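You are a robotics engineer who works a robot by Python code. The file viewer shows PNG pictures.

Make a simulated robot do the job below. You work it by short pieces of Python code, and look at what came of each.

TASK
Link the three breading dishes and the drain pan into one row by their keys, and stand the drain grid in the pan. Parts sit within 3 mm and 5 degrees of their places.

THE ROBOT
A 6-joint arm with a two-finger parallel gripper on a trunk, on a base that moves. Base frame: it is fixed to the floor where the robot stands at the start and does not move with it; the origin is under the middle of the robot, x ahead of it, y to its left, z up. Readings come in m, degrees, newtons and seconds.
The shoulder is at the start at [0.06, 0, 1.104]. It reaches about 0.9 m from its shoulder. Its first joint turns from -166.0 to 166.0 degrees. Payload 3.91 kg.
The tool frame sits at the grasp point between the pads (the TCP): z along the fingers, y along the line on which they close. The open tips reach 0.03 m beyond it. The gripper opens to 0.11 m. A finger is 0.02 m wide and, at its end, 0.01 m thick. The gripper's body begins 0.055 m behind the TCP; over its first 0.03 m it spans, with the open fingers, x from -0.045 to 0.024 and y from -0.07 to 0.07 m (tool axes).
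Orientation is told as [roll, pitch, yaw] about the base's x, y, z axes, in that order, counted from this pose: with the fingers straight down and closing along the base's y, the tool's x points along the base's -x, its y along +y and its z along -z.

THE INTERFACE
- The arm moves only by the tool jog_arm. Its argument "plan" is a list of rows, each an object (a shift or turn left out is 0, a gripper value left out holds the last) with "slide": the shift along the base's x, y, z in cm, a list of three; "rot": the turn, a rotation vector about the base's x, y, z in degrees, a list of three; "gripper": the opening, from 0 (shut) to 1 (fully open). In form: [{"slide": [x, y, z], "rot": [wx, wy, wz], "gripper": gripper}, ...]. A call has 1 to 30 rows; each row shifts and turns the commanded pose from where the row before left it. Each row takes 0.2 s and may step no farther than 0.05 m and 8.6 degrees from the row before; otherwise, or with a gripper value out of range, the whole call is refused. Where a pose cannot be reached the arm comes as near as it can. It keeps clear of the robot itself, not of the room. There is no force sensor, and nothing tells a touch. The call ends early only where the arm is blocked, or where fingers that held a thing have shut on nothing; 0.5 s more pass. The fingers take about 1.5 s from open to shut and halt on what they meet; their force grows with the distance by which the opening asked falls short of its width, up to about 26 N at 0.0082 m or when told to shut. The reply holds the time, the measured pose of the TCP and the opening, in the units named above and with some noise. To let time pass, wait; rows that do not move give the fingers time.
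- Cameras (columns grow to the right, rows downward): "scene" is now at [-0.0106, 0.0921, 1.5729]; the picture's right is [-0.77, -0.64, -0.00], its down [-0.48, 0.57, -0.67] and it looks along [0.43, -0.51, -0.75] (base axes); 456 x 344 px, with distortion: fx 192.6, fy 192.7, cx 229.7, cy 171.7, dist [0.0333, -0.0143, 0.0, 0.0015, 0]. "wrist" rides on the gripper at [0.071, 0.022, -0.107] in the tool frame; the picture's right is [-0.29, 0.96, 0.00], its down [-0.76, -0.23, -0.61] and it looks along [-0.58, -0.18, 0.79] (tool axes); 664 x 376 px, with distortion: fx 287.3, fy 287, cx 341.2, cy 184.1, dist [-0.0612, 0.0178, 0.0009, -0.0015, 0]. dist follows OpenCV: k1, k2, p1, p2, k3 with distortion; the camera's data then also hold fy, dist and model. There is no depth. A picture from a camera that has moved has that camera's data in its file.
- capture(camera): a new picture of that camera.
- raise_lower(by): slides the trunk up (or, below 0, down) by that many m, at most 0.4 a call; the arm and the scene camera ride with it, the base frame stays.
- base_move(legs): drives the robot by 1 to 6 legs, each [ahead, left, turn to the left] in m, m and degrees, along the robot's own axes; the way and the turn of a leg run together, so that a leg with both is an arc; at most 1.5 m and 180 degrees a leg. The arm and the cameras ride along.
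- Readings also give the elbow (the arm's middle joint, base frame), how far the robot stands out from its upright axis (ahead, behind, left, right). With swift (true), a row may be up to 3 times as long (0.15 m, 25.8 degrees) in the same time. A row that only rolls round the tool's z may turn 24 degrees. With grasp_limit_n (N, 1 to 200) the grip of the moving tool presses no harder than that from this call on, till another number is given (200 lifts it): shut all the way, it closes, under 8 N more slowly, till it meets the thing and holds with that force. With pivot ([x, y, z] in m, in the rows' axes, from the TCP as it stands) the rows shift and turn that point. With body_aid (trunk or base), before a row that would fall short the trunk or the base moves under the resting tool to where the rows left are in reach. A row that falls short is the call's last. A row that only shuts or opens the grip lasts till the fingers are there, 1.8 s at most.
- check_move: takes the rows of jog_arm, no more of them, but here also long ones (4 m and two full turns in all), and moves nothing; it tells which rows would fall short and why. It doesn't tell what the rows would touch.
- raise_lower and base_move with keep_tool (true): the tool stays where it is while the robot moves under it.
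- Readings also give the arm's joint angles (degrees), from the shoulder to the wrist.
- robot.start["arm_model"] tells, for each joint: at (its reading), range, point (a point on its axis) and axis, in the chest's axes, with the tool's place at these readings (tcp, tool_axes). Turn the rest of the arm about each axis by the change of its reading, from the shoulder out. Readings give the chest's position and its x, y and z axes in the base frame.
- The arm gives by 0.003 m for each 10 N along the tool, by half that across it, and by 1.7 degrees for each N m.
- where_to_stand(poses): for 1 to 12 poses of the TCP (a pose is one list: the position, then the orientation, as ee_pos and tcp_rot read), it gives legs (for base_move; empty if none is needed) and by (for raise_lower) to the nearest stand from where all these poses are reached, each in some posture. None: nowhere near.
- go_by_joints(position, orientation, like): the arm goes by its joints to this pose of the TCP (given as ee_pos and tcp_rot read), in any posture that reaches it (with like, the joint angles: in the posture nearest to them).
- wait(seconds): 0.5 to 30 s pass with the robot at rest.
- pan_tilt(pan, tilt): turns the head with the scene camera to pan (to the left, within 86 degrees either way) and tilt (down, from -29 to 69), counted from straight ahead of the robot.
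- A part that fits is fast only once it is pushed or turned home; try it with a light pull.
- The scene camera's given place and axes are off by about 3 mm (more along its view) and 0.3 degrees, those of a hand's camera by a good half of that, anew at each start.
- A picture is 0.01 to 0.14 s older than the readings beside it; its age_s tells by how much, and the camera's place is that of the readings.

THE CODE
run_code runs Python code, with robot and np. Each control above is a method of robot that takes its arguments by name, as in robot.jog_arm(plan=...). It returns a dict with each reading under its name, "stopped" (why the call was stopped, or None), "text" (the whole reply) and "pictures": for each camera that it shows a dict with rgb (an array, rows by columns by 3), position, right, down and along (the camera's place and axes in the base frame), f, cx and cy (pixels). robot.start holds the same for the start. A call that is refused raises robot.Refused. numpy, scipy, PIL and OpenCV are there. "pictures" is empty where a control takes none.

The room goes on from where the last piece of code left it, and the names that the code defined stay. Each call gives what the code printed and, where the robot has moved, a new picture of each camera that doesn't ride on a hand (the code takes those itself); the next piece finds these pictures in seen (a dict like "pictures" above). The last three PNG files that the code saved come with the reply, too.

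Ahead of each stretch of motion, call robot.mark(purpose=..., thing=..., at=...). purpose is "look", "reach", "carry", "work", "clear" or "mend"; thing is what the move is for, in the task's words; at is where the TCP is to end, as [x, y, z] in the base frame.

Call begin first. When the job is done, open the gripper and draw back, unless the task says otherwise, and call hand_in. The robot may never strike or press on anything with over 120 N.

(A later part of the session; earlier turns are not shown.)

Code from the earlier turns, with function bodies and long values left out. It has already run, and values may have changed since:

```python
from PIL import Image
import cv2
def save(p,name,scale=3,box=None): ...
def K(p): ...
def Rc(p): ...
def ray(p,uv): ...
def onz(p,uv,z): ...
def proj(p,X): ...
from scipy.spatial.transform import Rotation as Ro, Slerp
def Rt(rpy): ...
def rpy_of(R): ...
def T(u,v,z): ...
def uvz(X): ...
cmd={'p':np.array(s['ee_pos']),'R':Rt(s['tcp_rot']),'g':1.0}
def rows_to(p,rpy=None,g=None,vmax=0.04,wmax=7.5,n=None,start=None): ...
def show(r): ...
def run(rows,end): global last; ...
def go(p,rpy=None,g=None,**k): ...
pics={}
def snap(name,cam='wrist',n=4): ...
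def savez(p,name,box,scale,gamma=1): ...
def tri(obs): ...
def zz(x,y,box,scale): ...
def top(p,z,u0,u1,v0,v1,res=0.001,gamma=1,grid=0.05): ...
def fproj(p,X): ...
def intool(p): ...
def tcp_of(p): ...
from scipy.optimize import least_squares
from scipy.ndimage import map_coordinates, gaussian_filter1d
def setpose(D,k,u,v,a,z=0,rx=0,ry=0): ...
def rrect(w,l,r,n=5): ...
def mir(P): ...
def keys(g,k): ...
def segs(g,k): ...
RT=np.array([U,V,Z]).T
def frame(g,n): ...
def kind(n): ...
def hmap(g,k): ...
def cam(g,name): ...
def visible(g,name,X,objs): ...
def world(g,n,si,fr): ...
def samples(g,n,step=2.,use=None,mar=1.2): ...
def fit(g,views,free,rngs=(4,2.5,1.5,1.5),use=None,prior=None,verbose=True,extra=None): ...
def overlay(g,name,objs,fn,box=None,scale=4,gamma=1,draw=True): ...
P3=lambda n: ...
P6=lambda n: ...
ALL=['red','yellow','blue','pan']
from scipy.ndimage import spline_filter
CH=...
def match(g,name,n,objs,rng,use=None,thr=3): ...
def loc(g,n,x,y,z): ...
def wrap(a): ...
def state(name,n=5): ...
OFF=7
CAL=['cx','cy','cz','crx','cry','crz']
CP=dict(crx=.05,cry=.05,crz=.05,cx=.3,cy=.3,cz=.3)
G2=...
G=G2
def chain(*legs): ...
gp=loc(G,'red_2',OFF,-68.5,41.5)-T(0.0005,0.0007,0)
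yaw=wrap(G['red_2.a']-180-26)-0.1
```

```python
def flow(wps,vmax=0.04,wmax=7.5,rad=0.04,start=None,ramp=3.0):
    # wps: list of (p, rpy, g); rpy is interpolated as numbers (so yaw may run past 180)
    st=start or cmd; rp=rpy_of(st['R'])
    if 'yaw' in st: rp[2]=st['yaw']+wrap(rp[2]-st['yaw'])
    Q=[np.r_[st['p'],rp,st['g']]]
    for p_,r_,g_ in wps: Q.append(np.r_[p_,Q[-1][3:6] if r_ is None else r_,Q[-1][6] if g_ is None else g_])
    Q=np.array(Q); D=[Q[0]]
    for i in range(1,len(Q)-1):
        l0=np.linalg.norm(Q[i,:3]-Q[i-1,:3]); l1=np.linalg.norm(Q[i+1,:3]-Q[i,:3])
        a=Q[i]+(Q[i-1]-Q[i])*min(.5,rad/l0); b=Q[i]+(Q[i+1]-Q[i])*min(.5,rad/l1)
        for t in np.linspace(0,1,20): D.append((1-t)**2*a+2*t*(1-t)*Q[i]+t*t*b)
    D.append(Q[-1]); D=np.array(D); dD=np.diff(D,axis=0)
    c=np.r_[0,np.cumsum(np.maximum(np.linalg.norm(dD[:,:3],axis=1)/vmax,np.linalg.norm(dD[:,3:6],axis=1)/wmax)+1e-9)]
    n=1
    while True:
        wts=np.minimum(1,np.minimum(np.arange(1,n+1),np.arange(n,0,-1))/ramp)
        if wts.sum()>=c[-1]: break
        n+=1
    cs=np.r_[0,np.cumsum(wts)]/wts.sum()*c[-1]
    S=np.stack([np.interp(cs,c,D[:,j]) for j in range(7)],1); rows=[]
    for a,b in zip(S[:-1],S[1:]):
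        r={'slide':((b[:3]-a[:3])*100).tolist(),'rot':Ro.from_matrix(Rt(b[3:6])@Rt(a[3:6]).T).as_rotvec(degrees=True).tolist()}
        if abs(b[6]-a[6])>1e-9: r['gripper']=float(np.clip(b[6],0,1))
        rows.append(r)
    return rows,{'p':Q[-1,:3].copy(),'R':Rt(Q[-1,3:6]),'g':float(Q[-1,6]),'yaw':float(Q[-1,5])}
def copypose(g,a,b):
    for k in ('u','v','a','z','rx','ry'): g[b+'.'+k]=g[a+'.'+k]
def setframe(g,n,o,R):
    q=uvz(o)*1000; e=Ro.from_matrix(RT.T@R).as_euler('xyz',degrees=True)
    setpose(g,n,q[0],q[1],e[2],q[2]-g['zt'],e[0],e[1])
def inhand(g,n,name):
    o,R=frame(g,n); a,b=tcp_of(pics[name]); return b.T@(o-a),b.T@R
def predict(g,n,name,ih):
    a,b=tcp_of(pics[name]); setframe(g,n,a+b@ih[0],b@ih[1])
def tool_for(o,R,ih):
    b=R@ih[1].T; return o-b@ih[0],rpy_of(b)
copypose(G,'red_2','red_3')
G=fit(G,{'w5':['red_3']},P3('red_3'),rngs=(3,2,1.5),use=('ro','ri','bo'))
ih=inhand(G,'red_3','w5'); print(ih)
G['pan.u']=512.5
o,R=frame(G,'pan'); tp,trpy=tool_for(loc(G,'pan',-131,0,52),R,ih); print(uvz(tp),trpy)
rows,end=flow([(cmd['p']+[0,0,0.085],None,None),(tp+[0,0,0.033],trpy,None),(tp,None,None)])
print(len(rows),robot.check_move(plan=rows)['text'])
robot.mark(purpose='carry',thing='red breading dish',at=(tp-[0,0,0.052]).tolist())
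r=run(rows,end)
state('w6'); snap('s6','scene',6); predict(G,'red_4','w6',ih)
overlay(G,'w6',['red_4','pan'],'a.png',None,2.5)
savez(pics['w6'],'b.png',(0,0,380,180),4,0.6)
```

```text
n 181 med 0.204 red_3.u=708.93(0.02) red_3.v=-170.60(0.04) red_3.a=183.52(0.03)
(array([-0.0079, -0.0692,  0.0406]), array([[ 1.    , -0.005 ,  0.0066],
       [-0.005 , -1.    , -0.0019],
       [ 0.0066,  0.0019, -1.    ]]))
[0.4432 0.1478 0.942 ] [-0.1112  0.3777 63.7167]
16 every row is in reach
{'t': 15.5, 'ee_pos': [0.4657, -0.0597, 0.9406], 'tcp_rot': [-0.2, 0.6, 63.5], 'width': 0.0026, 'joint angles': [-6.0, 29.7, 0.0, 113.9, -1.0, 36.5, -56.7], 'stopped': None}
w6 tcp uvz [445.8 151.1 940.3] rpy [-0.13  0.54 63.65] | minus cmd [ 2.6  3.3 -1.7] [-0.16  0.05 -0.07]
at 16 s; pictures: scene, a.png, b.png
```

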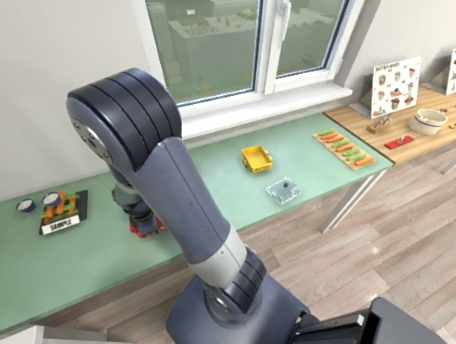

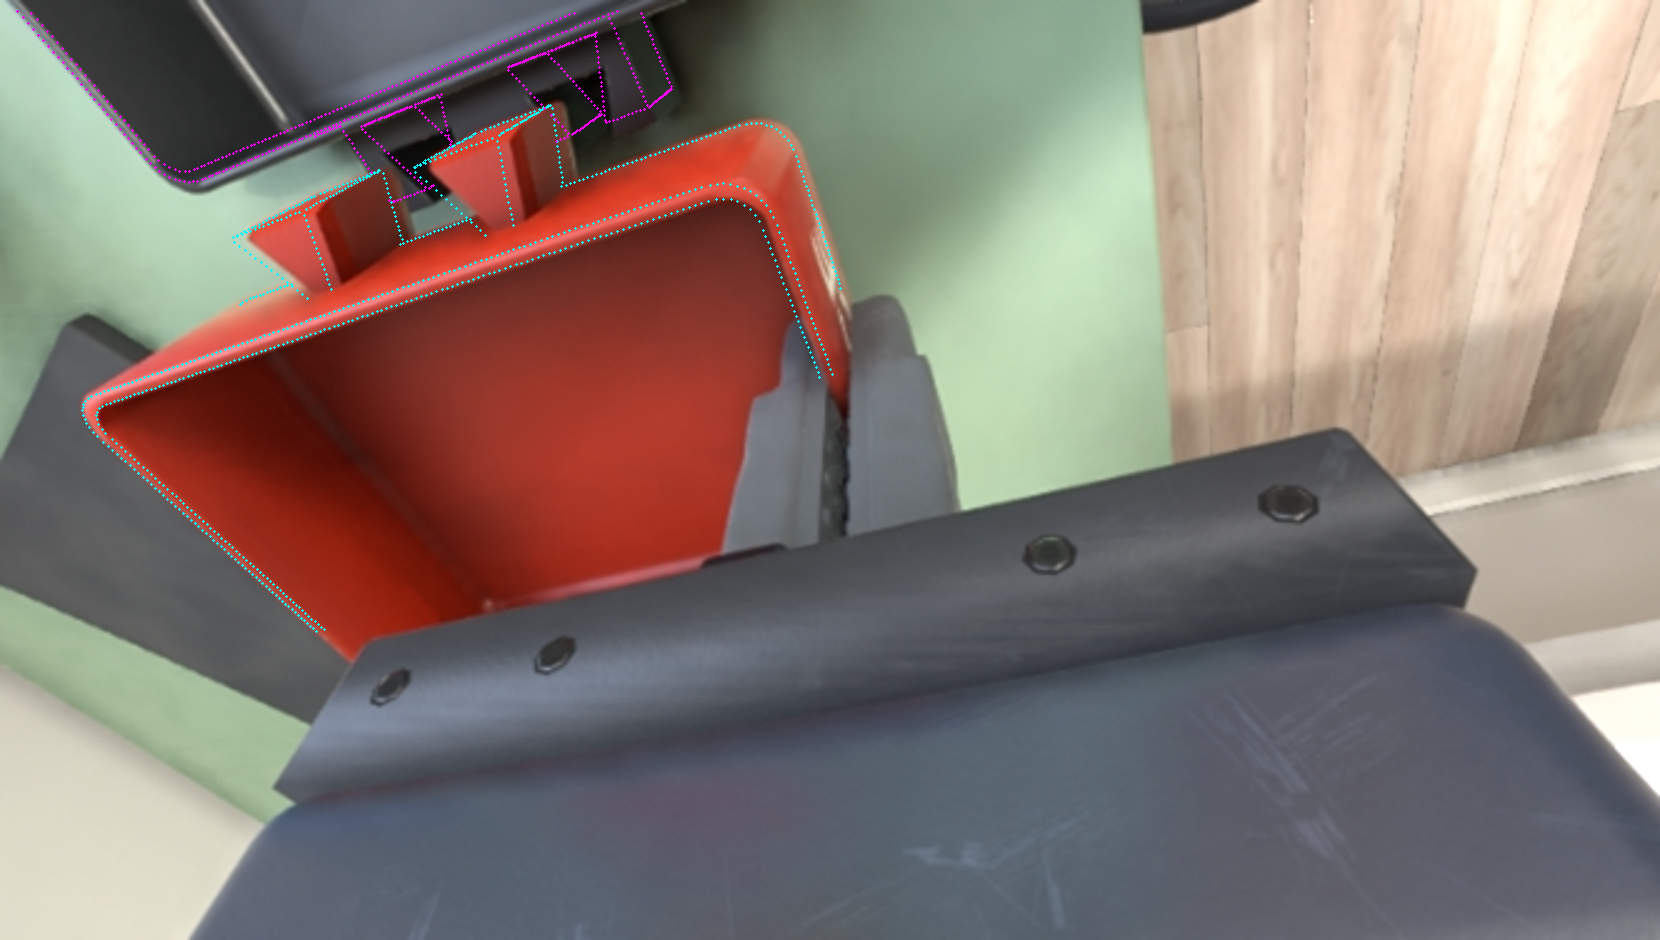

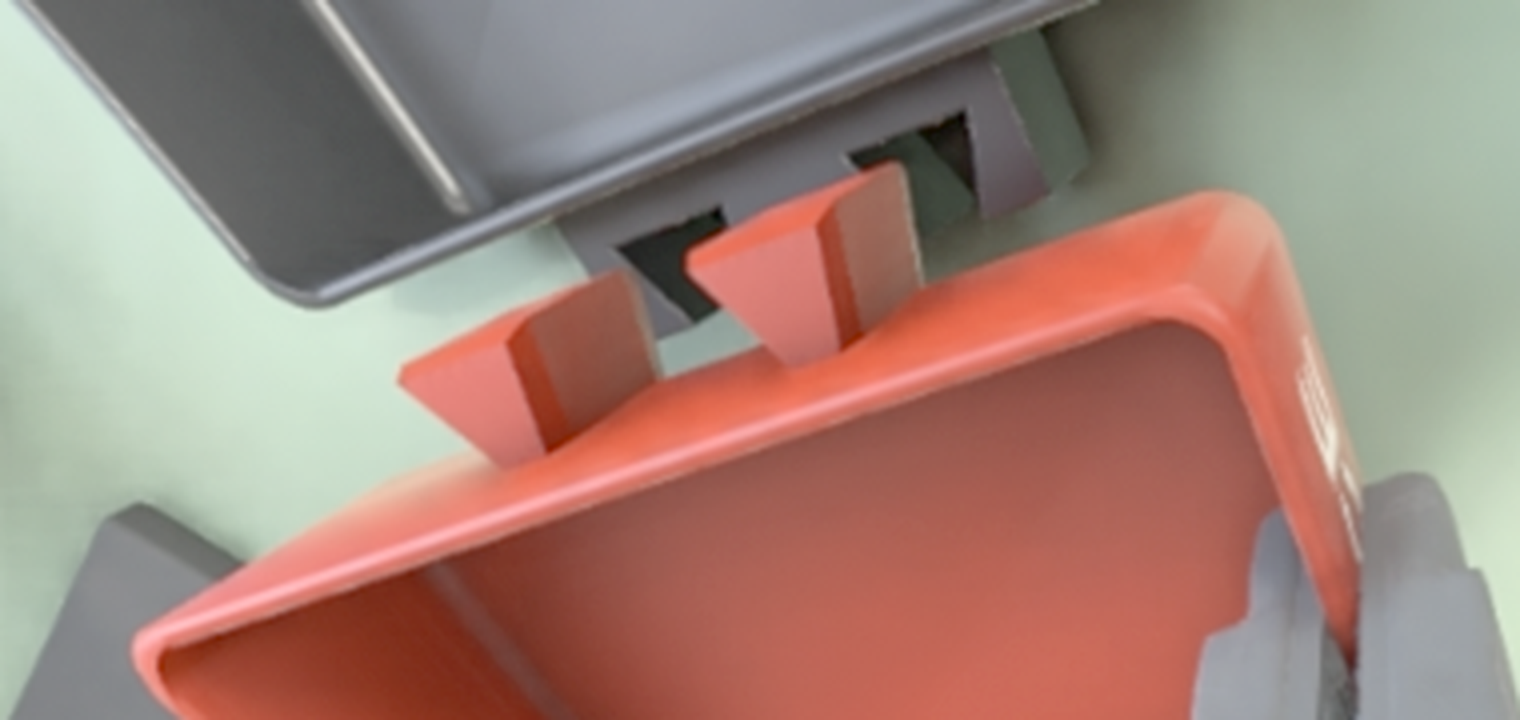

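```python
def gridz(name,fn,box,scale,gamma=1,step=10):
    p=pics[name]; a=(255*(p['rgb']/255.)**gamma).astype(np.uint8)
    im=np.array(Image.fromarray(a).crop(box).resize(((box[2]-box[0])*scale,(box[3]-box[1])*scale),Image.BICUBIC))
    Image.fromarray(im).save(fn)
def planview(g,name,n,z,xr,yr,res=0.06,gamma=1,gs=5):
    # picture mapped on the local plane z of part n: columns = local y falling, rows = local x falling
    xs=np.arange(xr[1],xr[0],-res); ys=np.arange(yr[1],yr[0],-res); xg,yg=np.meshgrid(xs,ys,indexing='ij')
    o,R=frame(g,n); X=np.stack([xg,yg,np.full_like(xg,z)],-1).reshape(-1,3)/1000@R.T+o
    uv=fproj(cam(g,name),X).reshape(*xg.shape,2).astype(np.float32)
    im=cv2.remap((255*(pics[name]['rgb']/255.)**gamma).astype(np.uint8),uv[...,0],uv[...,1],cv2.INTER_CUBIC)
    for x in np.arange(np.ceil(xr[0]/gs)*gs+gs,xr[1],gs):
        i=int(round((xr[1]-x)/res)); im[i,::5]=(0,255,255); cv2.putText(im,'%d'%x,(2,i-2),0,0.5,(0,0,255),1)
    for y in np.arange(np.ceil(yr[0]/gs)*gs+gs,yr[1],gs):
        j=int(round((yr[1]-y)/res)); im[::5,j]=(0,255,255); cv2.putText(im,'%d'%y,(j+2,14),0,0.5,(0,0,255),1)
    return im
def match(g,name,n,objs,rng,use=None,thr=3):
    p=cam(g,name); si,fr,tg=samples(g,n,use=use); X=world(g,n,si,fr); ok,uv=visible(g,name,X,objs)
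    S,_=segs(g,kind(n)); o,R=frame(g,n); dd=S[si,1]-S[si,0]
    on=np.c_[dd[:,1],-dd[:,0],0*dd[:,0]]; on[tg=='ri']*=-1; on=on/(np.linalg.norm(on,axis=1,keepdims=True)+1e-9)@R.T
    vd=p['position']-X; vd/=np.linalg.norm(vd,axis=1,keepdims=True); fc=(on*vd).sum(1)
    rim=np.isin(tg,['ro','ri']); male=((X-o)@R[:,0]>0)&np.isin(tg,['kt','kb'])
    crease=(fc>0)&(tg=='kt')
    ok&=~(rim&(fc>0))&(tg!='ri')&~(crease&(fc<0.06))&(tg!='kv')&~male
    # the rim is a round bead: its outline lies off the model's square edge
    up=R[:,2]; vz=vd@up; nn=on*vz[:,None]-up*fc[:,None]; nn/=np.linalg.norm(nn,axis=1,keepdims=True)+1e-9
    off=np.where(rim[:,None],(nn-on-up)*g['t']/2000,0); X=X+off; uv=fproj(p,X)
    Y=X+on*0.002; D=Y-p['position']; Y=Y+D*((g['zt']/1000-Y[:,2])/D[:,2])[:,None]
    tab=visible(g,name,Y,objs)[0]
    crease|=(tg=='kt')&~tab&visible(g,name,X+on*0.002,objs)[0]
    ok&=crease|tab
    for b in pics[name].get('skip',[]): ok&=~((uv[:,0]>b[0])&(uv[:,0]<b[2])&(uv[:,1]>b[1])&(uv[:,1]<b[3]))
    si,fr,uv,tg,on,X,crease,off=[a[ok] for a in (si,fr,uv,tg,on,X,crease,off)]
    if len(si)==0: return None
    tn=fproj(p,world(g,n,si,fr+0.01)+off)-uv; tn/=np.linalg.norm(tn,axis=1,keepdims=True); nr=np.c_[-tn[:,1],tn[:,0]]
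    nr*=np.sign(((fproj(p,X+on*0.001)-uv)*nr).sum(1))[:,None]
    ss=np.arange(-rng-2,rng+2.01,0.1); prof=0
    if 'spl' not in pics[name]: pics[name]['spl']=[spline_filter(p['rgb'][...,c].astype(float)) for c in range(3)]
    for o in (-0.7,0,0.7):
        Q=uv[:,None]+nr[:,None]*ss[None,:,None]+o*tn[:,None]
        prof=prof+np.stack([map_coordinates(pics[name]['spl'][c],[Q[...,1],Q[...,0]],order=3,prefilter=False,mode='nearest') for c in range(3)],-1)/3
    gr=gaussian_filter1d(prof,4,axis=1,order=1)*10
    gm=np.where(crease[:,None],-gr@[.33,.4,.33],gr@CH[kind(n)])
    pk=(gm>=np.roll(gm,1,1))&(gm>np.roll(gm,-1,1))&(abs(ss)<=rng)
    sc_=gm*pk*np.exp(-(ss/(1.2*rng))**2); j=sc_.argmax(1); a=np.arange(len(j)); good=(sc_[a,j]>0)&(gm[a,j]>thr)
    return dict(name=name,n=n,si=si[good],fr=fr[good],tg=tg[good],off=off[good],q=(uv+nr*ss[j][:,None])[good],nr=nr[good],w=np.clip(gm[a,j]/15,0.3,1)[good])
def fit(g,views,free,rngs=(4,2.5,1.5,1.5),use=None,prior=None,verbose=True,extra=None):
    global MM
    g=dict(g); g0=dict(g); prior=prior or {}
    for rng in rngs:
        M=[match(g,name,n,objs,rng,use) for name,objs in views.items() for n in objs]; M=[m for m in M if m and len(m['si'])]
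        def res(x):
            h=dict(g); h.update(zip(free,x)); cs={v:cam(h,v) for v in views}
            r=[((fproj(cs[m['name']],world(h,m['n'],m['si'],m['fr'])+m['off'])-m['q'])*m['nr']).sum(1)*m['w'] for m in M]
            for m,e in zip(M,r): m['e']=e/m['w']
            r.append(np.array([(h[k]-g0[k])/prior.get(k,30.)*0.3 for k in free]))
            if extra: r.append(extra(h))
            return np.concatenate(r)
        o=least_squares(res,[g[k] for k in free],loss='soft_l1',f_scale=0.3,max_nfev=20,x_scale=1.0); g.update(zip(free,o.x))
    res(o.x); MM=M
    if verbose:
        sd=np.sqrt(np.diag(np.linalg.pinv(o.jac.T@o.jac)))*0.3
        print('n',len(o.fun),'med',np.median(abs(o.fun)).round(3),' '.join('%s=%.2f(%.2f)'%(k,g[k],e) for k,e in zip(free,sd)))
        print('  ',[(m['name'],m['n'],len(m['e']),float(np.median(abs(m['e'])).round(2))) for m in M])
    return g
G.update(W=110,L=140,H=41,t=2.5,ps_x0=6,ps_d=20,ps_w=36,ps_n=4,ps_b=10.5,dd_s=19.5)
G=fit(G,{'w6':['red_4','pan']},P3('pan')+P3('red_4'),rngs=(5,3,2))
VW={'w1':ALL,'w2':ALL[:3],'w3':['yellow','blue','pan'],'w4':['red_2','yellow','blue'],'w5':['red_3','yellow','blue'],'w6':['red_4','pan']}
G2=fit(G,VW,sum([P3(n) for n in ALL+['red_2','red_3']],[])+P6('red_4')+['zt','W','L','H','rc','hs','dd_s','ps_x0','ps_d','ps_w','ps_n','ps_b','ts_w','ts_d','ts_a','ts_n','ts_x1','ys_w','ys_d','ys_n','ys_b']+CAL,rngs=(3,2,1.5),prior=CP)
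overlay(G2,'w6',['red_4','pan'],'a.png',(0,0,380,280),4,0.6)
Image.fromarray(planview(G2,'w6','pan',G2['hs'],(-85,-45),(-45,45),gamma=.6)).save('b.png')
Image.fromarray(np.vstack([planview(G2,'w6','red_4',z,(50,75),(-45,45),gamma=.8) for z in (25,21,4)])).save('c.png')
```

```text
n 154 med 0.299 pan.u=512.84(0.07) pan.v=26.48(0.05) pan.a=-89.78(0.08) red_4.u=514.74(0.08) red_4.v=158.15(0.03) red_4.a=-90.15(0.04)
   [('w6', 'red_4', 85, 0.3), ('w6', 'pan', 63, 0.21)]
n 1898 med 0.183 red.u=613.19(0.15) red.v=-176.89(0.13) red.a=183.57(0.05) yellow.u=661.67(0.18) yellow.v=-377.51(0.17) yellow.a=85.56(0.05) blue.u=735.54(0.21) blue.v=1.92(0.16) blue.a=-5.56(0.05) pan.u=511.09(0.15) pan.v=25.76(0.11) pan.a=-89.57(0.05) red_2.u=707.23(0.18) red_2.v=-167.52(0.17) red_2.a=183.50(0.05) red_3.u=707.52(0.19) red_3.v=-169.02(0.21) red_3.a=183.46(0.05) red_4.u=510.06(0.39) red_4.v=156.47(0.20) red_4.a=-89.88(0.13) red_4.z=53.45(0.82) red_4.rx=-1.34(0.79) red_4.ry=0.19(0.13) zt=847.22(0.32) W=108.42(0.11) L=138.95(0.11) H=42.98(0.12) rc=7.52(0.13) hs=25.25(0.20) dd_s=20.17(0.09) ps_x0=6.82(0.12) ps_d=20.84(0.14) ps_w=36.21(0.09) ps_n=4.51(0.16) ps_b=9.85(0.20) ts_w=35.88(0.13) ts_d=20.85(0.13) ts_a=26.63(0.17) ts_n=5.71(0.30) ts_x1=14.85(0.14) ys_w=36.31(0.16) ys_d=21.02(0.17) ys_n=11.58(0.49) ys_b=23.88(0.96) cx=0.80(0.15) cy=3.00(0.15) cz=0.03(0.30) crx=0.21(0.02) cry=0.03(0.02) crz=-0.38(0.02)
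   [('w1', 'red', 199, 0.18), ('w1', 'yellow', 142, 0.3), ('w1', 'blue', 66, 0.2), ('w1', 'pan', 90, 0.2), ('w2', 'red', 161, 0.21), ('w2', 'yellow', 236, 0.62), ('w2', 'blue', 197, 0.2), ('w3', 'yellow', 116, 0.17), ('w3', 'blue', 62, 0.2), ('w3', 'pan', 51, 0.1), ('w4', 'red_2', 90, 0.09), ('w4', 'yellow', 56, 0.39), ('w4', 'blue', 79, 0.51), ('w5', 'red_3', 75, 0.09), ('w5', 'yellow', 17, 0.1), ('w5', 'blue', 64, 0.38), ('w6', 'red_4', 85, 0.09), ('w6', 'pan', 61, 0.13)]
at 16 s; pictures: a.png, b.png, c.png
```

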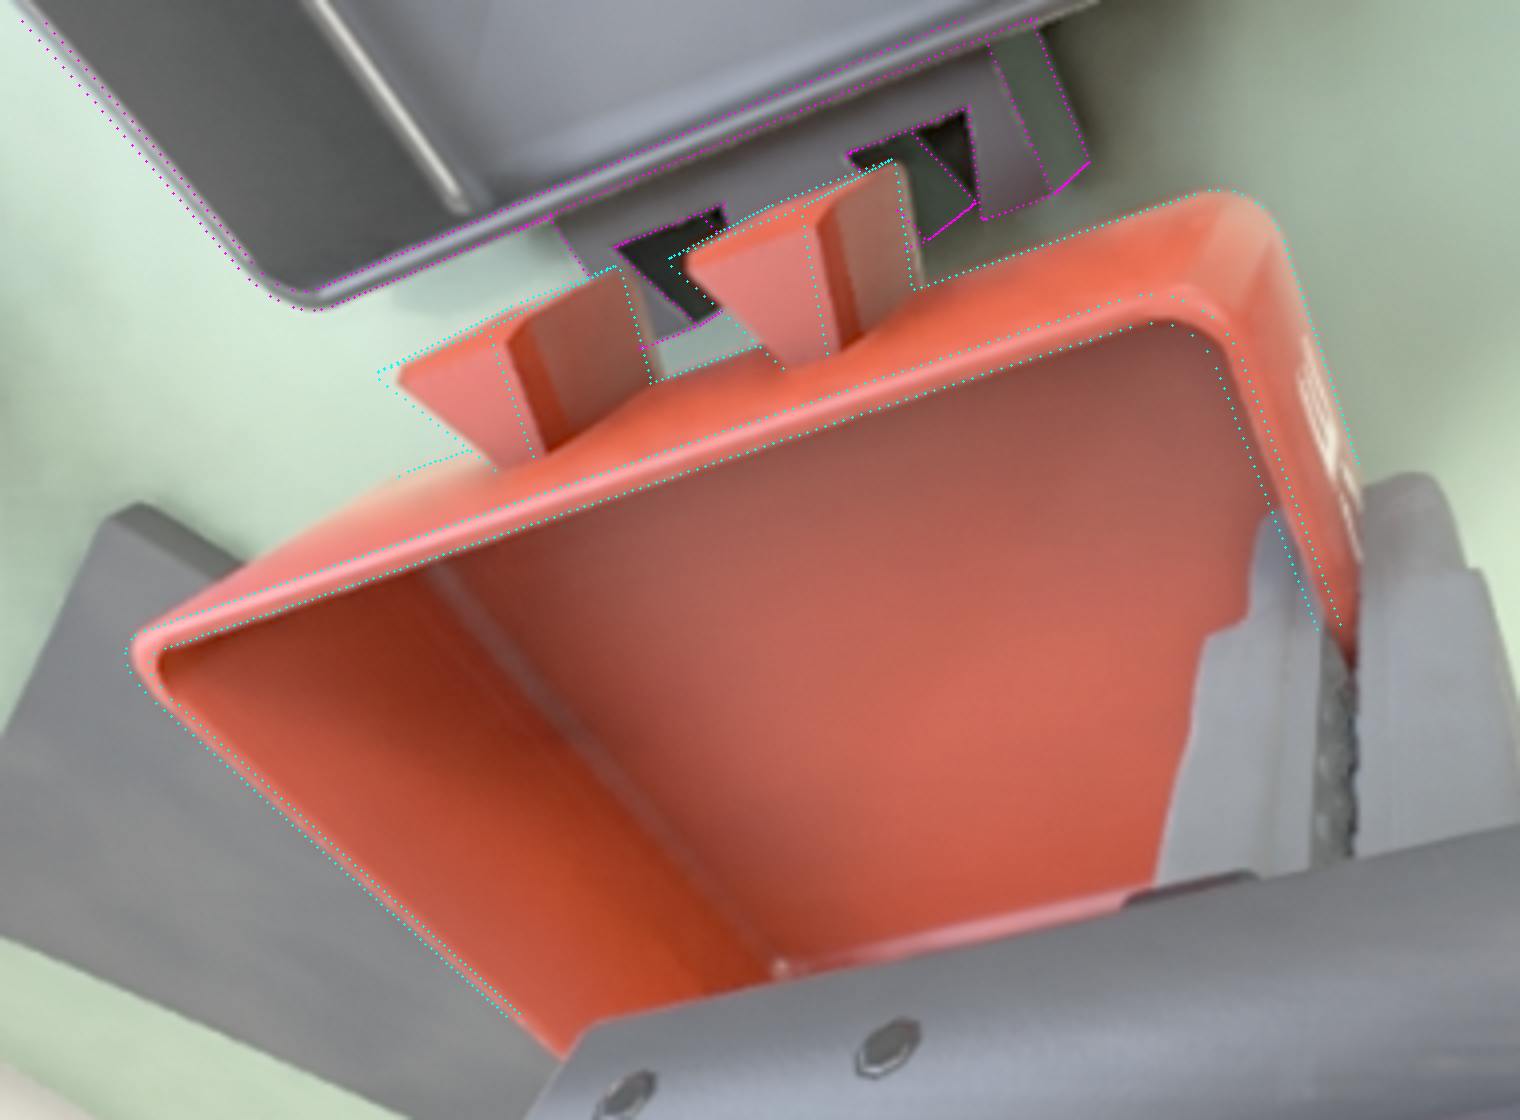

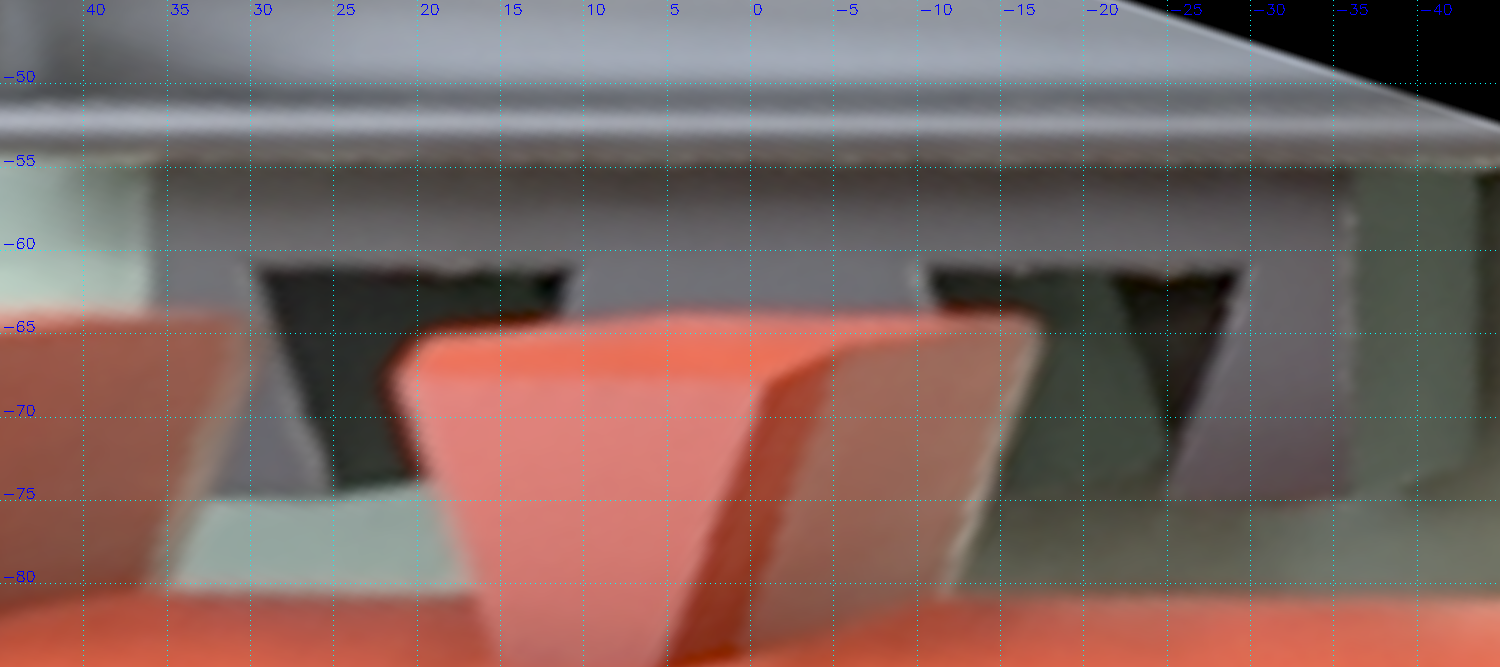

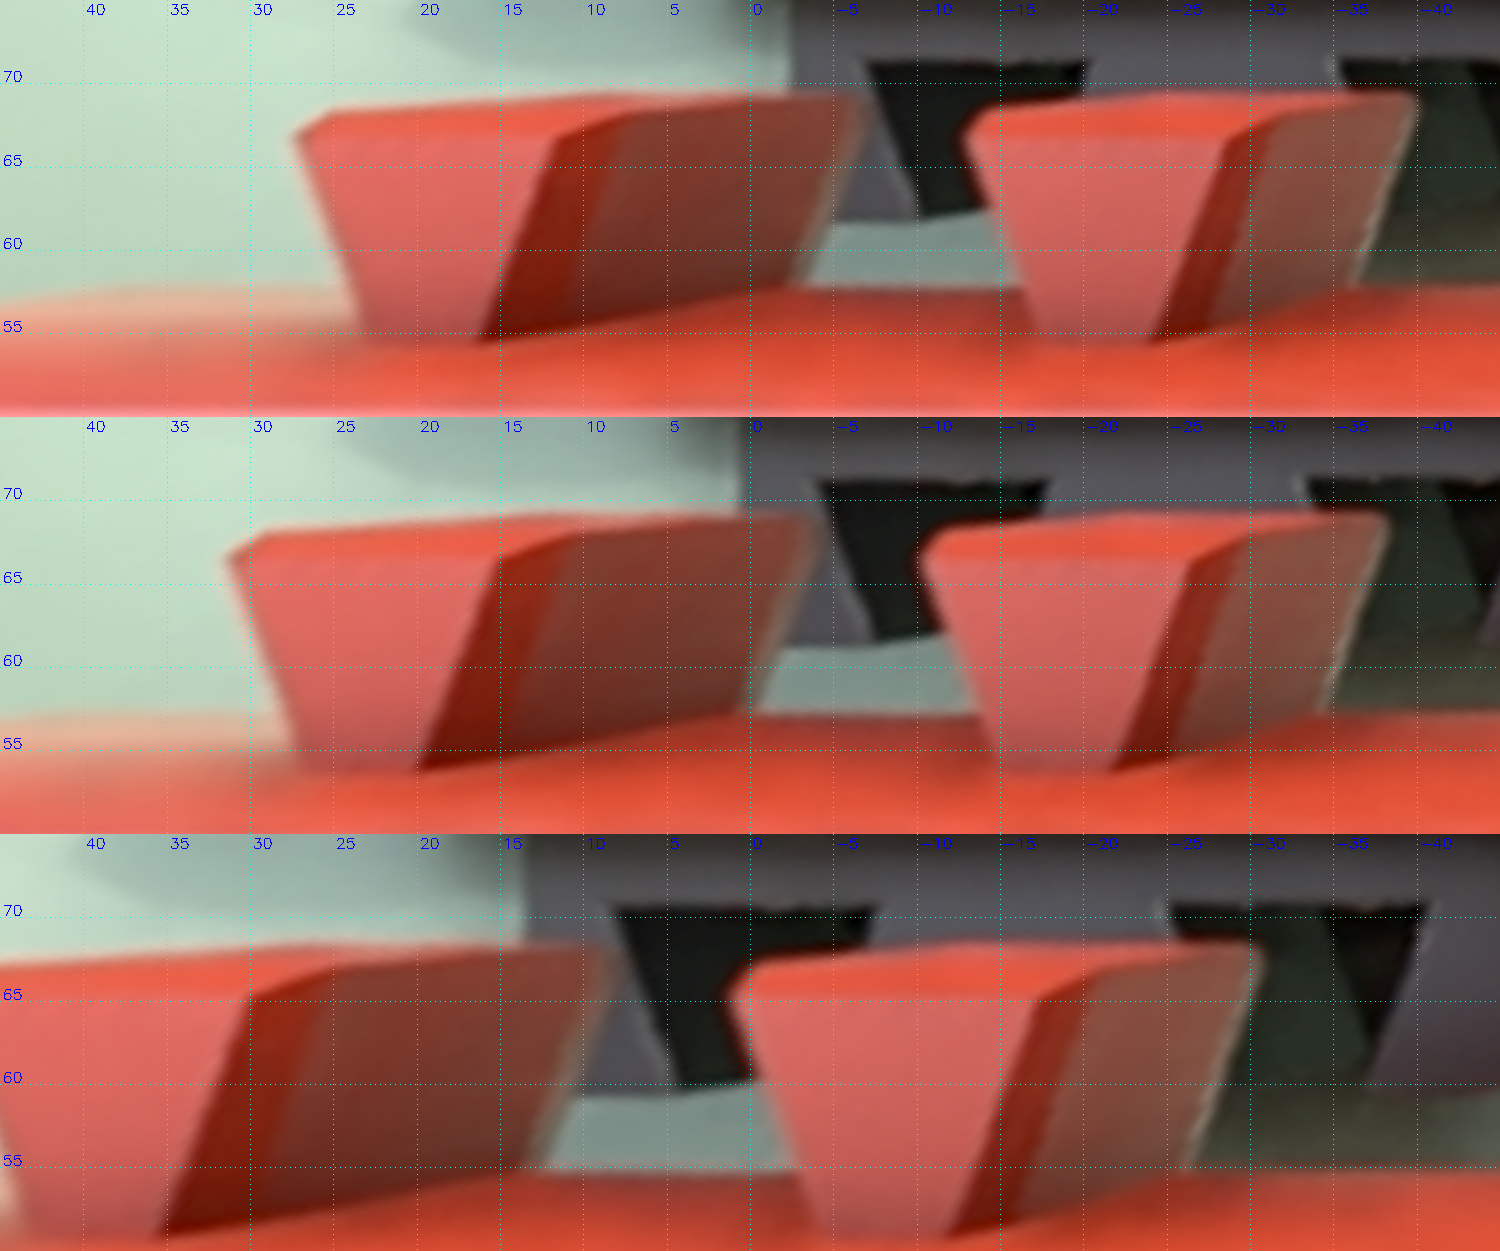

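```python
def match(g,name,n,objs,rng,use=None,thr=3):
    p=cam(g,name); si,fr,tg=samples(g,n,use=use); X=world(g,n,si,fr); ok,uv=visible(g,name,X,objs)
    S,_=segs(g,kind(n)); o,R=frame(g,n); dd=S[si,1]-S[si,0]
    on=np.c_[dd[:,1],-dd[:,0],0*dd[:,0]]; on[tg=='ri']*=-1; on=on/(np.linalg.norm(on,axis=1,keepdims=True)+1e-9)@R.T
    vd=p['position']-X; dist=np.linalg.norm(vd,axis=1); vd/=dist[:,None]; fc=(on*vd).sum(1)
    rim=np.isin(tg,['ro','ri']); male=((X-o)@R[:,0]>0)&np.isin(tg,['kt','kb'])
    crease=(fc>np.where(male,-0.2,0))&(tg=='kt')
    ok&=~(rim&(fc>0))&~((tg=='ri')&(dist>0.22))&~(crease&~male&(fc<0.06))&(tg!='kv')&~(male&((tg=='kb')|(dist>0.25)))
    up=R[:,2]; vz=vd@up; nn=on*vz[:,None]-up*fc[:,None]; nn/=np.linalg.norm(nn,axis=1,keepdims=True)+1e-9
    off=np.where(rim[:,None],(nn-on-up)*g['t']/2000,0); X=X+off; uv=fproj(p,X)
    Y=X+on*0.002; D=Y-p['position']; Y=Y+D*((g['zt']/1000-Y[:,2])/D[:,2])[:,None]
    tab=visible(g,name,Y,objs)[0]
    uns=~tab&(tg!='bo')&(tg!='kb')&(dist<0.25)&visible(g,name,X+on*0.002+up*0.001,objs)[0]
    ok&=crease|tab|uns
    for b in pics[name].get('skip',[]): ok&=~((uv[:,0]>b[0])&(uv[:,0]<b[2])&(uv[:,1]>b[1])&(uv[:,1]<b[3]))
    si,fr,uv,tg,on,X,crease,off,uns,dist=[a[ok] for a in (si,fr,uv,tg,on,X,crease,off,uns,dist)]
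    if len(si)==0: return None
    tn=fproj(p,world(g,n,si,fr+0.01)+off)-uv; tn/=np.linalg.norm(tn,axis=1,keepdims=True); nr=np.c_[-tn[:,1],tn[:,0]]
    nr*=np.sign(((fproj(p,X+on*0.001)-uv)*nr).sum(1))[:,None]
    ss=np.arange(-rng-2,rng+2.01,0.1); prof=0
    if 'spl' not in pics[name]: pics[name]['spl']=[spline_filter(p['rgb'][...,c].astype(float)) for c in range(3)]
    for o in (-0.7,0,0.7):
        Q=uv[:,None]+nr[:,None]*ss[None,:,None]+o*tn[:,None]
        prof=prof+np.stack([map_coordinates(pics[name]['spl'][c],[Q[...,1],Q[...,0]],order=3,prefilter=False,mode='nearest') for c in range(3)],-1)/3
    gr=gaussian_filter1d(prof,4,axis=1,order=1)*10
    gm=np.where(crease[:,None],-gr@[.33,.4,.33],gr@CH[kind(n)])
    gm=np.where((uns|(crease&(dist<0.25)))[:,None],np.sqrt((gr**2).mean(-1)),gm)
    pk=(gm>=np.roll(gm,1,1))&(gm>np.roll(gm,-1,1))&(abs(ss)<=rng)
    sc_=gm*pk*np.exp(-(ss/(1.2*rng))**2); j=sc_.argmax(1); a=np.arange(len(j)); good=(sc_[a,j]>0)&(gm[a,j]>thr)
    return dict(name=name,n=n,si=si[good],fr=fr[good],tg=tg[good],off=off[good],q=(uv+nr*ss[j][:,None])[good],nr=nr[good],w=np.clip(gm[a,j]/15,0.3,1)[good])
G=dict(G2); G.update(dd_n=3.6,dd_w=7.8,dd_l=12.5,hk=25,tk_x1=13.0,tk_x0=9,tk_w=25,tk_n=4)
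G2=fit(G,{'w4':['red_2'],'w5':['red_3'],'w6':['red_4']},P3('red_2')+P3('red_3')+P6('red_4')+['zt','H','t','rc','hk','dd_n','dd_w','dd_l','dd_s'],rngs=(3,2,1.5))
print(inhand(G2,'red_3','w5'),inhand(G2,'red_4','w6'))
overlay(G2,'w6',['red_4','pan'],'a.png',(0,0,380,280),4,0.6)
overlay(G2,'w5',['red_3'],'b.png',(0,0,380,280),4,0.6)
```

```text
n 619 med 0.14 red_2.u=706.18(0.11) red_2.v=-165.45(0.09) red_2.a=183.74(0.03) red_3.u=706.40(0.11) red_3.v=-165.82(0.12) red_3.a=183.75(0.03) red_4.u=509.71(0.13) red_4.v=155.87(0.10) red_4.a=-90.01(0.03) red_4.z=50.66(0.12) red_4.rx=-0.33(0.07) red_4.ry=-0.55(0.06) zt=853.66(0.68) H=38.72(0.60) t=3.03(0.09) rc=8.19(0.17) hk=21.15(0.54) dd_n=3.20(0.07) dd_w=7.84(0.06) dd_l=12.30(0.10) dd_s=19.90(0.03)
   [('w4', 'red_2', 216, 0.18), ('w5', 'red_3', 187, 0.21), ('w6', 'red_4', 195, 0.13)]
(array([-0.0056, -0.0643,  0.0364]), array([[ 0.9999, -0.009 ,  0.0066],
       [-0.009 , -1.    , -0.0019],
       [ 0.0066,  0.0019, -1.    ]])) (array([-0.0055, -0.0638,  0.0361]), array([[ 1.    , -0.0059, -0.0001],
       [-0.0059, -1.    , -0.0079],
       [-0.    ,  0.0079, -1.    ]]))
at 16 s; pictures: a.png, b.png
```

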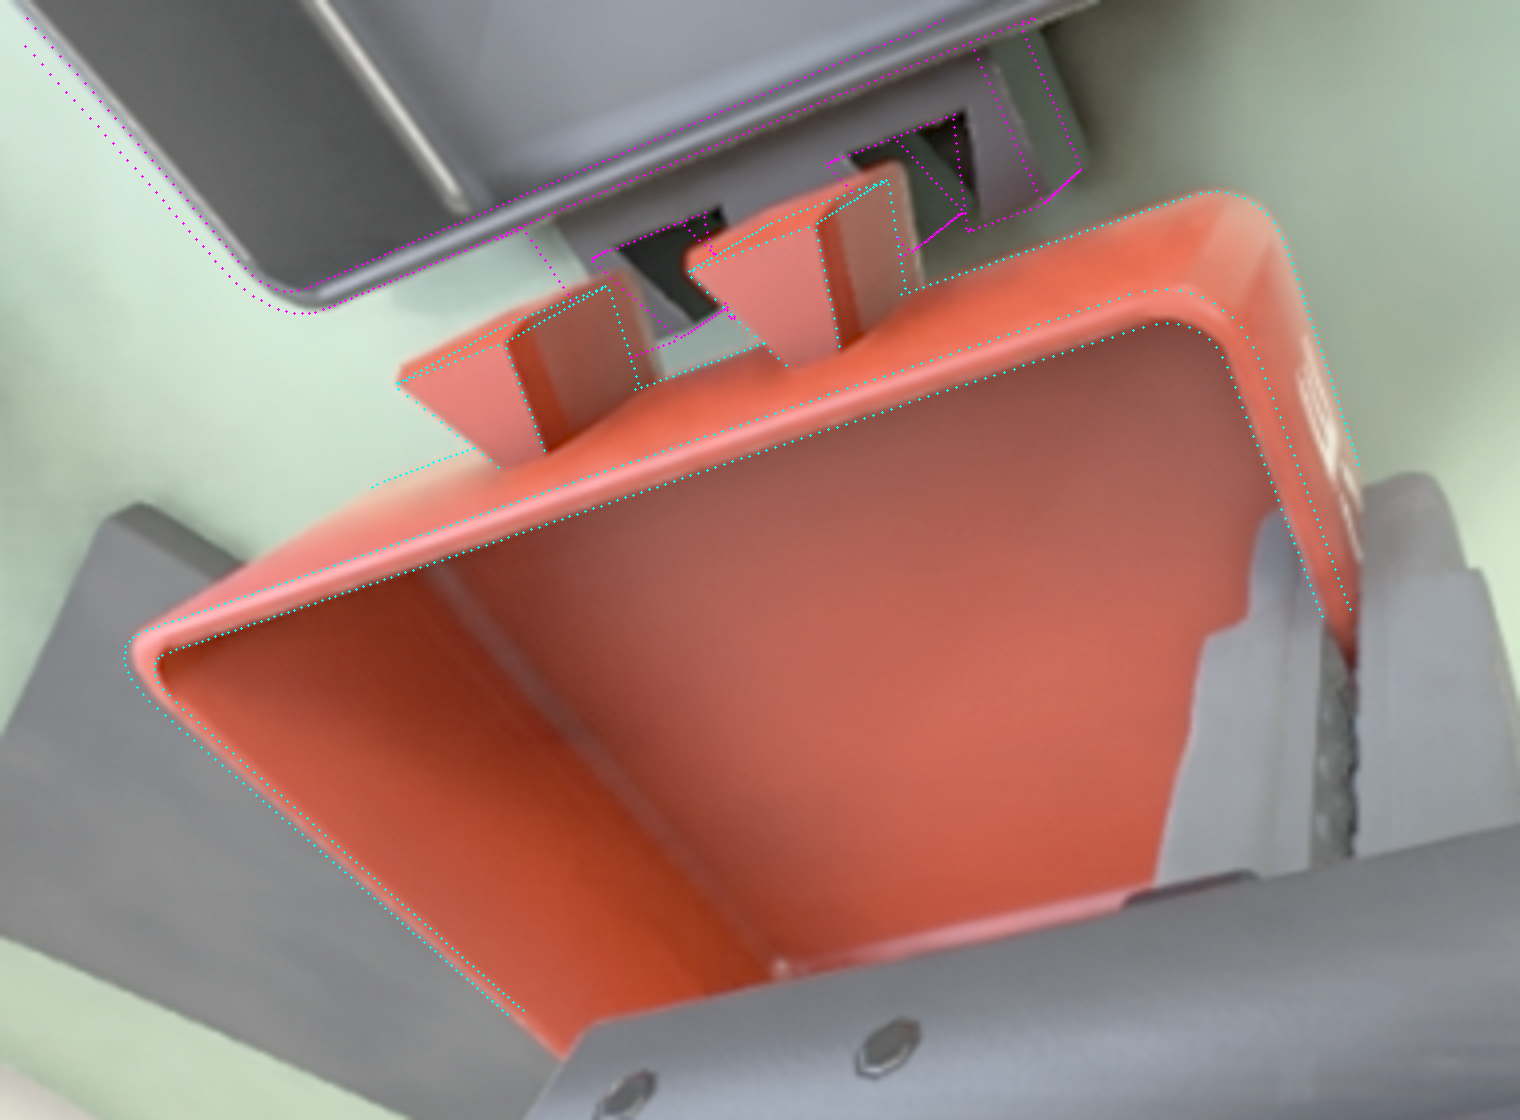

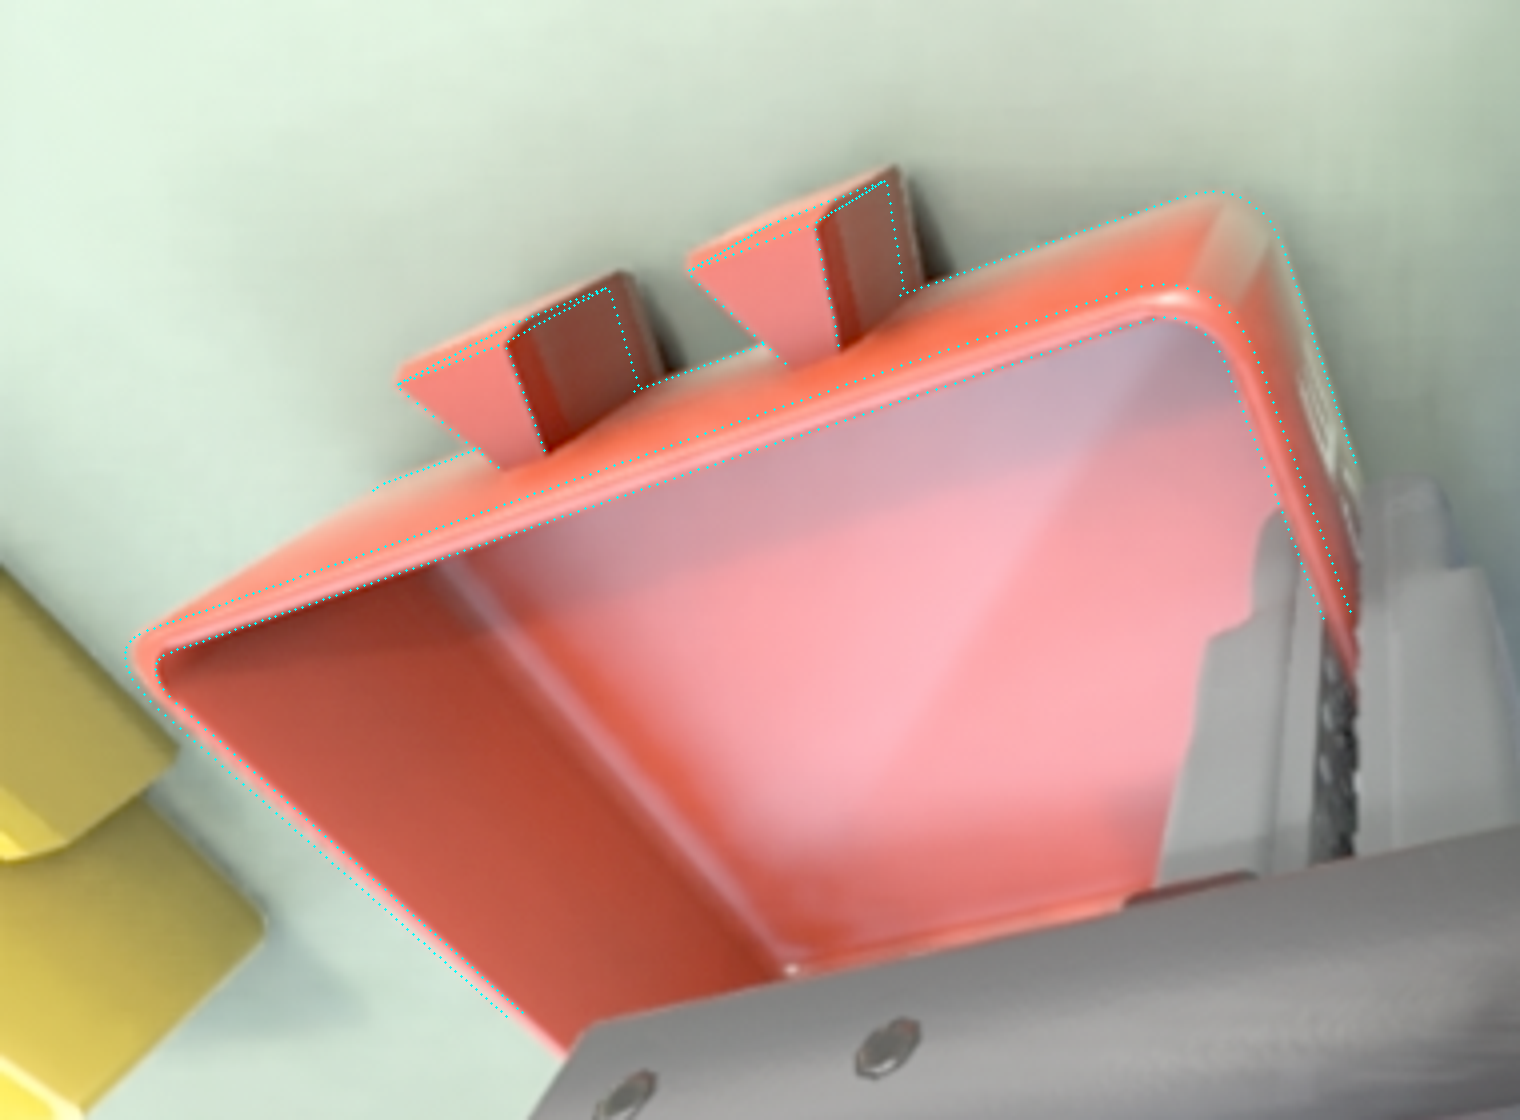

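```python
_match=match
def match(g,name,n,objs,rng,use=None,thr=3):
    p=cam(g,name); si,fr,tg=samples(g,n,use=use); X=world(g,n,si,fr); ok,uv=visible(g,name,X,objs)
    S,_=segs(g,kind(n)); o,R=frame(g,n); dd=S[si,1]-S[si,0]
    on=np.c_[dd[:,1],-dd[:,0],0*dd[:,0]]; on[tg=='ri']*=-1; on=on/(np.linalg.norm(on,axis=1,keepdims=True)+1e-9)@R.T
    vd=p['position']-X; dist=np.linalg.norm(vd,axis=1); vd/=dist[:,None]; fc=(on*vd).sum(1)
    rim=np.isin(tg,['ro','ri']); male=((X-o)@R[:,0]>0)&np.isin(tg,['kt','kb'])
    crease=(fc>np.where(male,-0.2,0))&(tg=='kt')
    ok&=~(rim&(fc>0))&~((tg=='ri')&(dist>0.22))&~(crease&~male&(fc<0.06))&(tg!='kv')&~(male&((tg=='kb')|(dist>0.25)))&~(np.isin(tg,['bo','kb'])&(fc<0.02))
    up=R[:,2]; vz=vd@up; nn=on*vz[:,None]-up*fc[:,None]; nn/=np.linalg.norm(nn,axis=1,keepdims=True)+1e-9
    off=np.where(rim[:,None],(nn-on-up)*g['t']/2000,0)
    ob=np.where((tg=='bo')[:,None],(nn-on+up)/1000,0)
    X=X+off+ob*g['rb']; uv=fproj(p,X)
    Y=X+on*0.002; D=Y-p['position']; Y=Y+D*((g['zt']/1000-Y[:,2])/D[:,2])[:,None]
    tab=visible(g,name,Y+(tg=='bo')[:,None]*on*0.003,objs)[0]
    uns=~tab&(tg!='bo')&(tg!='kb')&(dist<0.25)&visible(g,name,X+on*0.002+up*0.001,objs)[0]
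    ok&=crease|tab|uns
    for b in pics[name].get('skip',[]): ok&=~((uv[:,0]>b[0])&(uv[:,0]<b[2])&(uv[:,1]>b[1])&(uv[:,1]<b[3]))
    si,fr,uv,tg,on,X,crease,off,uns,dist,ob=[a[ok] for a in (si,fr,uv,tg,on,X,crease,off,uns,dist,ob)]
    if len(si)==0: return None
    tn=fproj(p,world(g,n,si,fr+0.01)+off+ob*g['rb'])-uv; tn/=np.linalg.norm(tn,axis=1,keepdims=True); nr=np.c_[-tn[:,1],tn[:,0]]
    nr*=np.sign(((fproj(p,X+on*0.001)-uv)*nr).sum(1))[:,None]
    ss=np.arange(-rng-2,rng+2.01,0.1); prof=0
    if 'spl' not in pics[name]: pics[name]['spl']=[spline_filter(p['rgb'][...,c].astype(float)) for c in range(3)]
    for o in (-0.7,0,0.7):
        Q=uv[:,None]+nr[:,None]*ss[None,:,None]+o*tn[:,None]
        prof=prof+np.stack([map_coordinates(pics[name]['spl'][c],[Q[...,1],Q[...,0]],order=3,prefilter=False,mode='nearest') for c in range(3)],-1)/3
    gr=gaussian_filter1d(prof,4,axis=1,order=1)*10
    gm=np.where(crease[:,None],-gr@[.33,.4,.33],gr@CH[kind(n)])
    gm=np.where((uns|(crease&(dist<0.25)))[:,None],np.sqrt((gr**2).mean(-1)),gm)
    pk=(gm>=np.roll(gm,1,1))&(gm>np.roll(gm,-1,1))&(abs(ss)<=rng)
    sc_=gm*pk*np.exp(-(ss/(1.2*rng))**2); j=sc_.argmax(1); a=np.arange(len(j)); good=(sc_[a,j]>0)&(gm[a,j]>thr)
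    return dict(name=name,n=n,si=si[good],fr=fr[good],tg=tg[good],off=off[good],ob=ob[good],q=(uv+nr*ss[j][:,None])[good],nr=nr[good],w=np.clip(gm[a,j]/15,0.3,1)[good])
def fit(g,views,free,rngs=(4,2.5,1.5,1.5),use=None,prior=None,verbose=True,extra=None):
    global MM
    g=dict(g); g0=dict(g); prior=prior or {}
    for rng in rngs:
        M=[match(g,name,n,objs,rng,use) for name,objs in views.items() for n in objs]; M=[m for m in M if m and len(m['si'])]
        def res(x):
            h=dict(g); h.update(zip(free,x)); cs={v:cam(h,v) for v in views}
            r=[((fproj(cs[m['name']],world(h,m['n'],m['si'],m['fr'])+m['off']+m['ob']*h['rb'])-m['q'])*m['nr']).sum(1)*m['w'] for m in M]
            for m,e in zip(M,r): m['e']=e/m['w']
            r.append(np.array([(h[k]-g0[k])/prior.get(k,30.)*0.3 for k in free]))
            if extra: r.append(extra(h))
            return np.concatenate(r)
        o=least_squares(res,[g[k] for k in free],loss='soft_l1',f_scale=0.3,max_nfev=14,x_scale=1.0); g.update(zip(free,o.x))
    res(o.x); MM=M
    if verbose:
        sd=np.sqrt(np.diag(np.linalg.pinv(o.jac.T@o.jac)))*0.3
        print('n',len(o.fun),'med',np.median(abs(o.fun)).round(3),' '.join('%s=%.2f(%.2f)'%(k,g[k],e) for k,e in zip(free,sd)))
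        print('  ',[(m['name'],m['n'],len(m['e']),float(np.median(abs(m['e'])).round(2))) for m in M])
    return g
CH['yellow']=np.array([-1.0,0.6,0.4])
G['rb']=3.; G.update(W=109.5,L=139.5,t=2.7,H=41.5,zt=848.5,hk=24,hs=24,cx=0,cy=1,cz=0); G['red_4.rx']=-.4; G['red_4.z']=50.7; G['red_4.u']=512
G2=fit(G,VW,sum([P3(n) for n in ALL+['red_2','red_3']],[])+P6('red_4')+['zt','W','L','H','rc','rb','t','hs','hk','dd_s','dd_n','dd_w','dd_l','ps_x0','ps_d','ps_w','ps_n','ps_b','ts_d','ts_x1','ys_d']+CAL,rngs=(4,2,1.5),prior=CP)
def rel(g,a,b):
    o,R=frame(g,b); o2,R2=frame(g,a); e=Ro.from_matrix(R.T@R2).as_euler('xyz',degrees=True)
    k=(loc(g,a,62,0,0)-o)@R*1000
    print(a,'in',b,': at key pitch %.2f y %.2f z %.2f'%(62-k[0],k[1],k[2]),'angles',e.round(2)); return k,e
rel(G2,'red_4','pan')
print(inhand(G2,'red_3','w5'),inhand(G2,'red_4','w6'))
overlay(G2,'w6',['red_4','pan'],'a.png',(0,0,380,280),4,0.6)
```

```text
n 2412 med 0.187 red.u=611.35(0.13) red.v=-177.53(0.11) red.a=183.32(0.05) yellow.u=659.71(0.16) yellow.v=-377.12(0.16) yellow.a=85.52(0.05) blue.u=733.89(0.16) blue.v=1.11(0.12) blue.a=-5.42(0.04) pan.u=509.09(0.11) pan.v=24.56(0.08) pan.a=-89.84(0.04) red_2.u=705.59(0.15) red_2.v=-168.06(0.12) red_2.a=183.71(0.03) red_3.u=705.86(0.15) red_3.v=-169.09(0.14) red_3.a=183.65(0.04) red_4.u=512.37(0.14) red_4.v=155.06(0.14) red_4.a=-89.97(0.03) red_4.z=52.16(0.11) red_4.rx=-0.82(0.06) red_4.ry=1.24(0.05) zt=845.40(0.84) W=108.97(0.11) L=140.30(0.09) H=45.48(0.31) rc=8.19(0.12) rb=5.64(0.50) t=2.78(0.05) hs=29.32(0.33) hk=28.07(0.33) dd_s=20.15(0.03) dd_n=3.25(0.07) dd_w=8.54(0.07) dd_l=14.21(0.05) ps_x0=6.16(0.08) ps_d=20.04(0.11) ps_w=33.50(0.14) ps_n=6.53(0.29) ps_b=11.70(0.31) ts_d=20.13(0.15) ts_x1=14.20(0.16) ys_d=21.33(0.19) cx=2.44(0.10) cy=0.76(0.10) cz=-0.51(0.79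) crx=0.01(0.01) cry=0.00(0.01) crz=-0.38(0.02)
   [('w1', 'red', 196, 0.15), ('w1', 'yellow', 139, 0.16), ('w1', 'blue', 66, 0.17), ('w1', 'pan', 87, 0.27), ('w2', 'red', 151, 0.11), ('w2', 'yellow', 227, 0.31), ('w2', 'blue', 195, 0.14), ('w3', 'yellow', 113, 0.42), ('w3', 'blue', 61, 0.22), ('w3', 'pan', 55, 0.25), ('w4', 'red_2', 226, 0.18), ('w4', 'yellow', 57, 0.17), ('w4', 'blue', 164, 0.42), ('w5', 'red_3', 186, 0.26), ('w5', 'yellow', 17, 0.52), ('w5', 'blue', 126, 0.53), ('w6', 'red_4', 193, 0.14), ('w6', 'pan', 102, 0.11)]
red_4 in pan : at key pitch 130.50 y 3.52 z 50.81 angles [-0.82  1.24 -0.13]
(array([-0.005 , -0.0675,  0.0447]), array([[ 1.    , -0.0072,  0.0066],
       [-0.0072, -1.    , -0.0019],
       [ 0.0066,  0.0019, -1.    ]])) (array([-0.0047, -0.0665,  0.0428]), array([[ 0.9995, -0.0071,  0.0311],
       [-0.0066, -0.9998, -0.0168],
       [ 0.0312,  0.0166, -0.9994]]))
at 16 s; pictures: a.png
```

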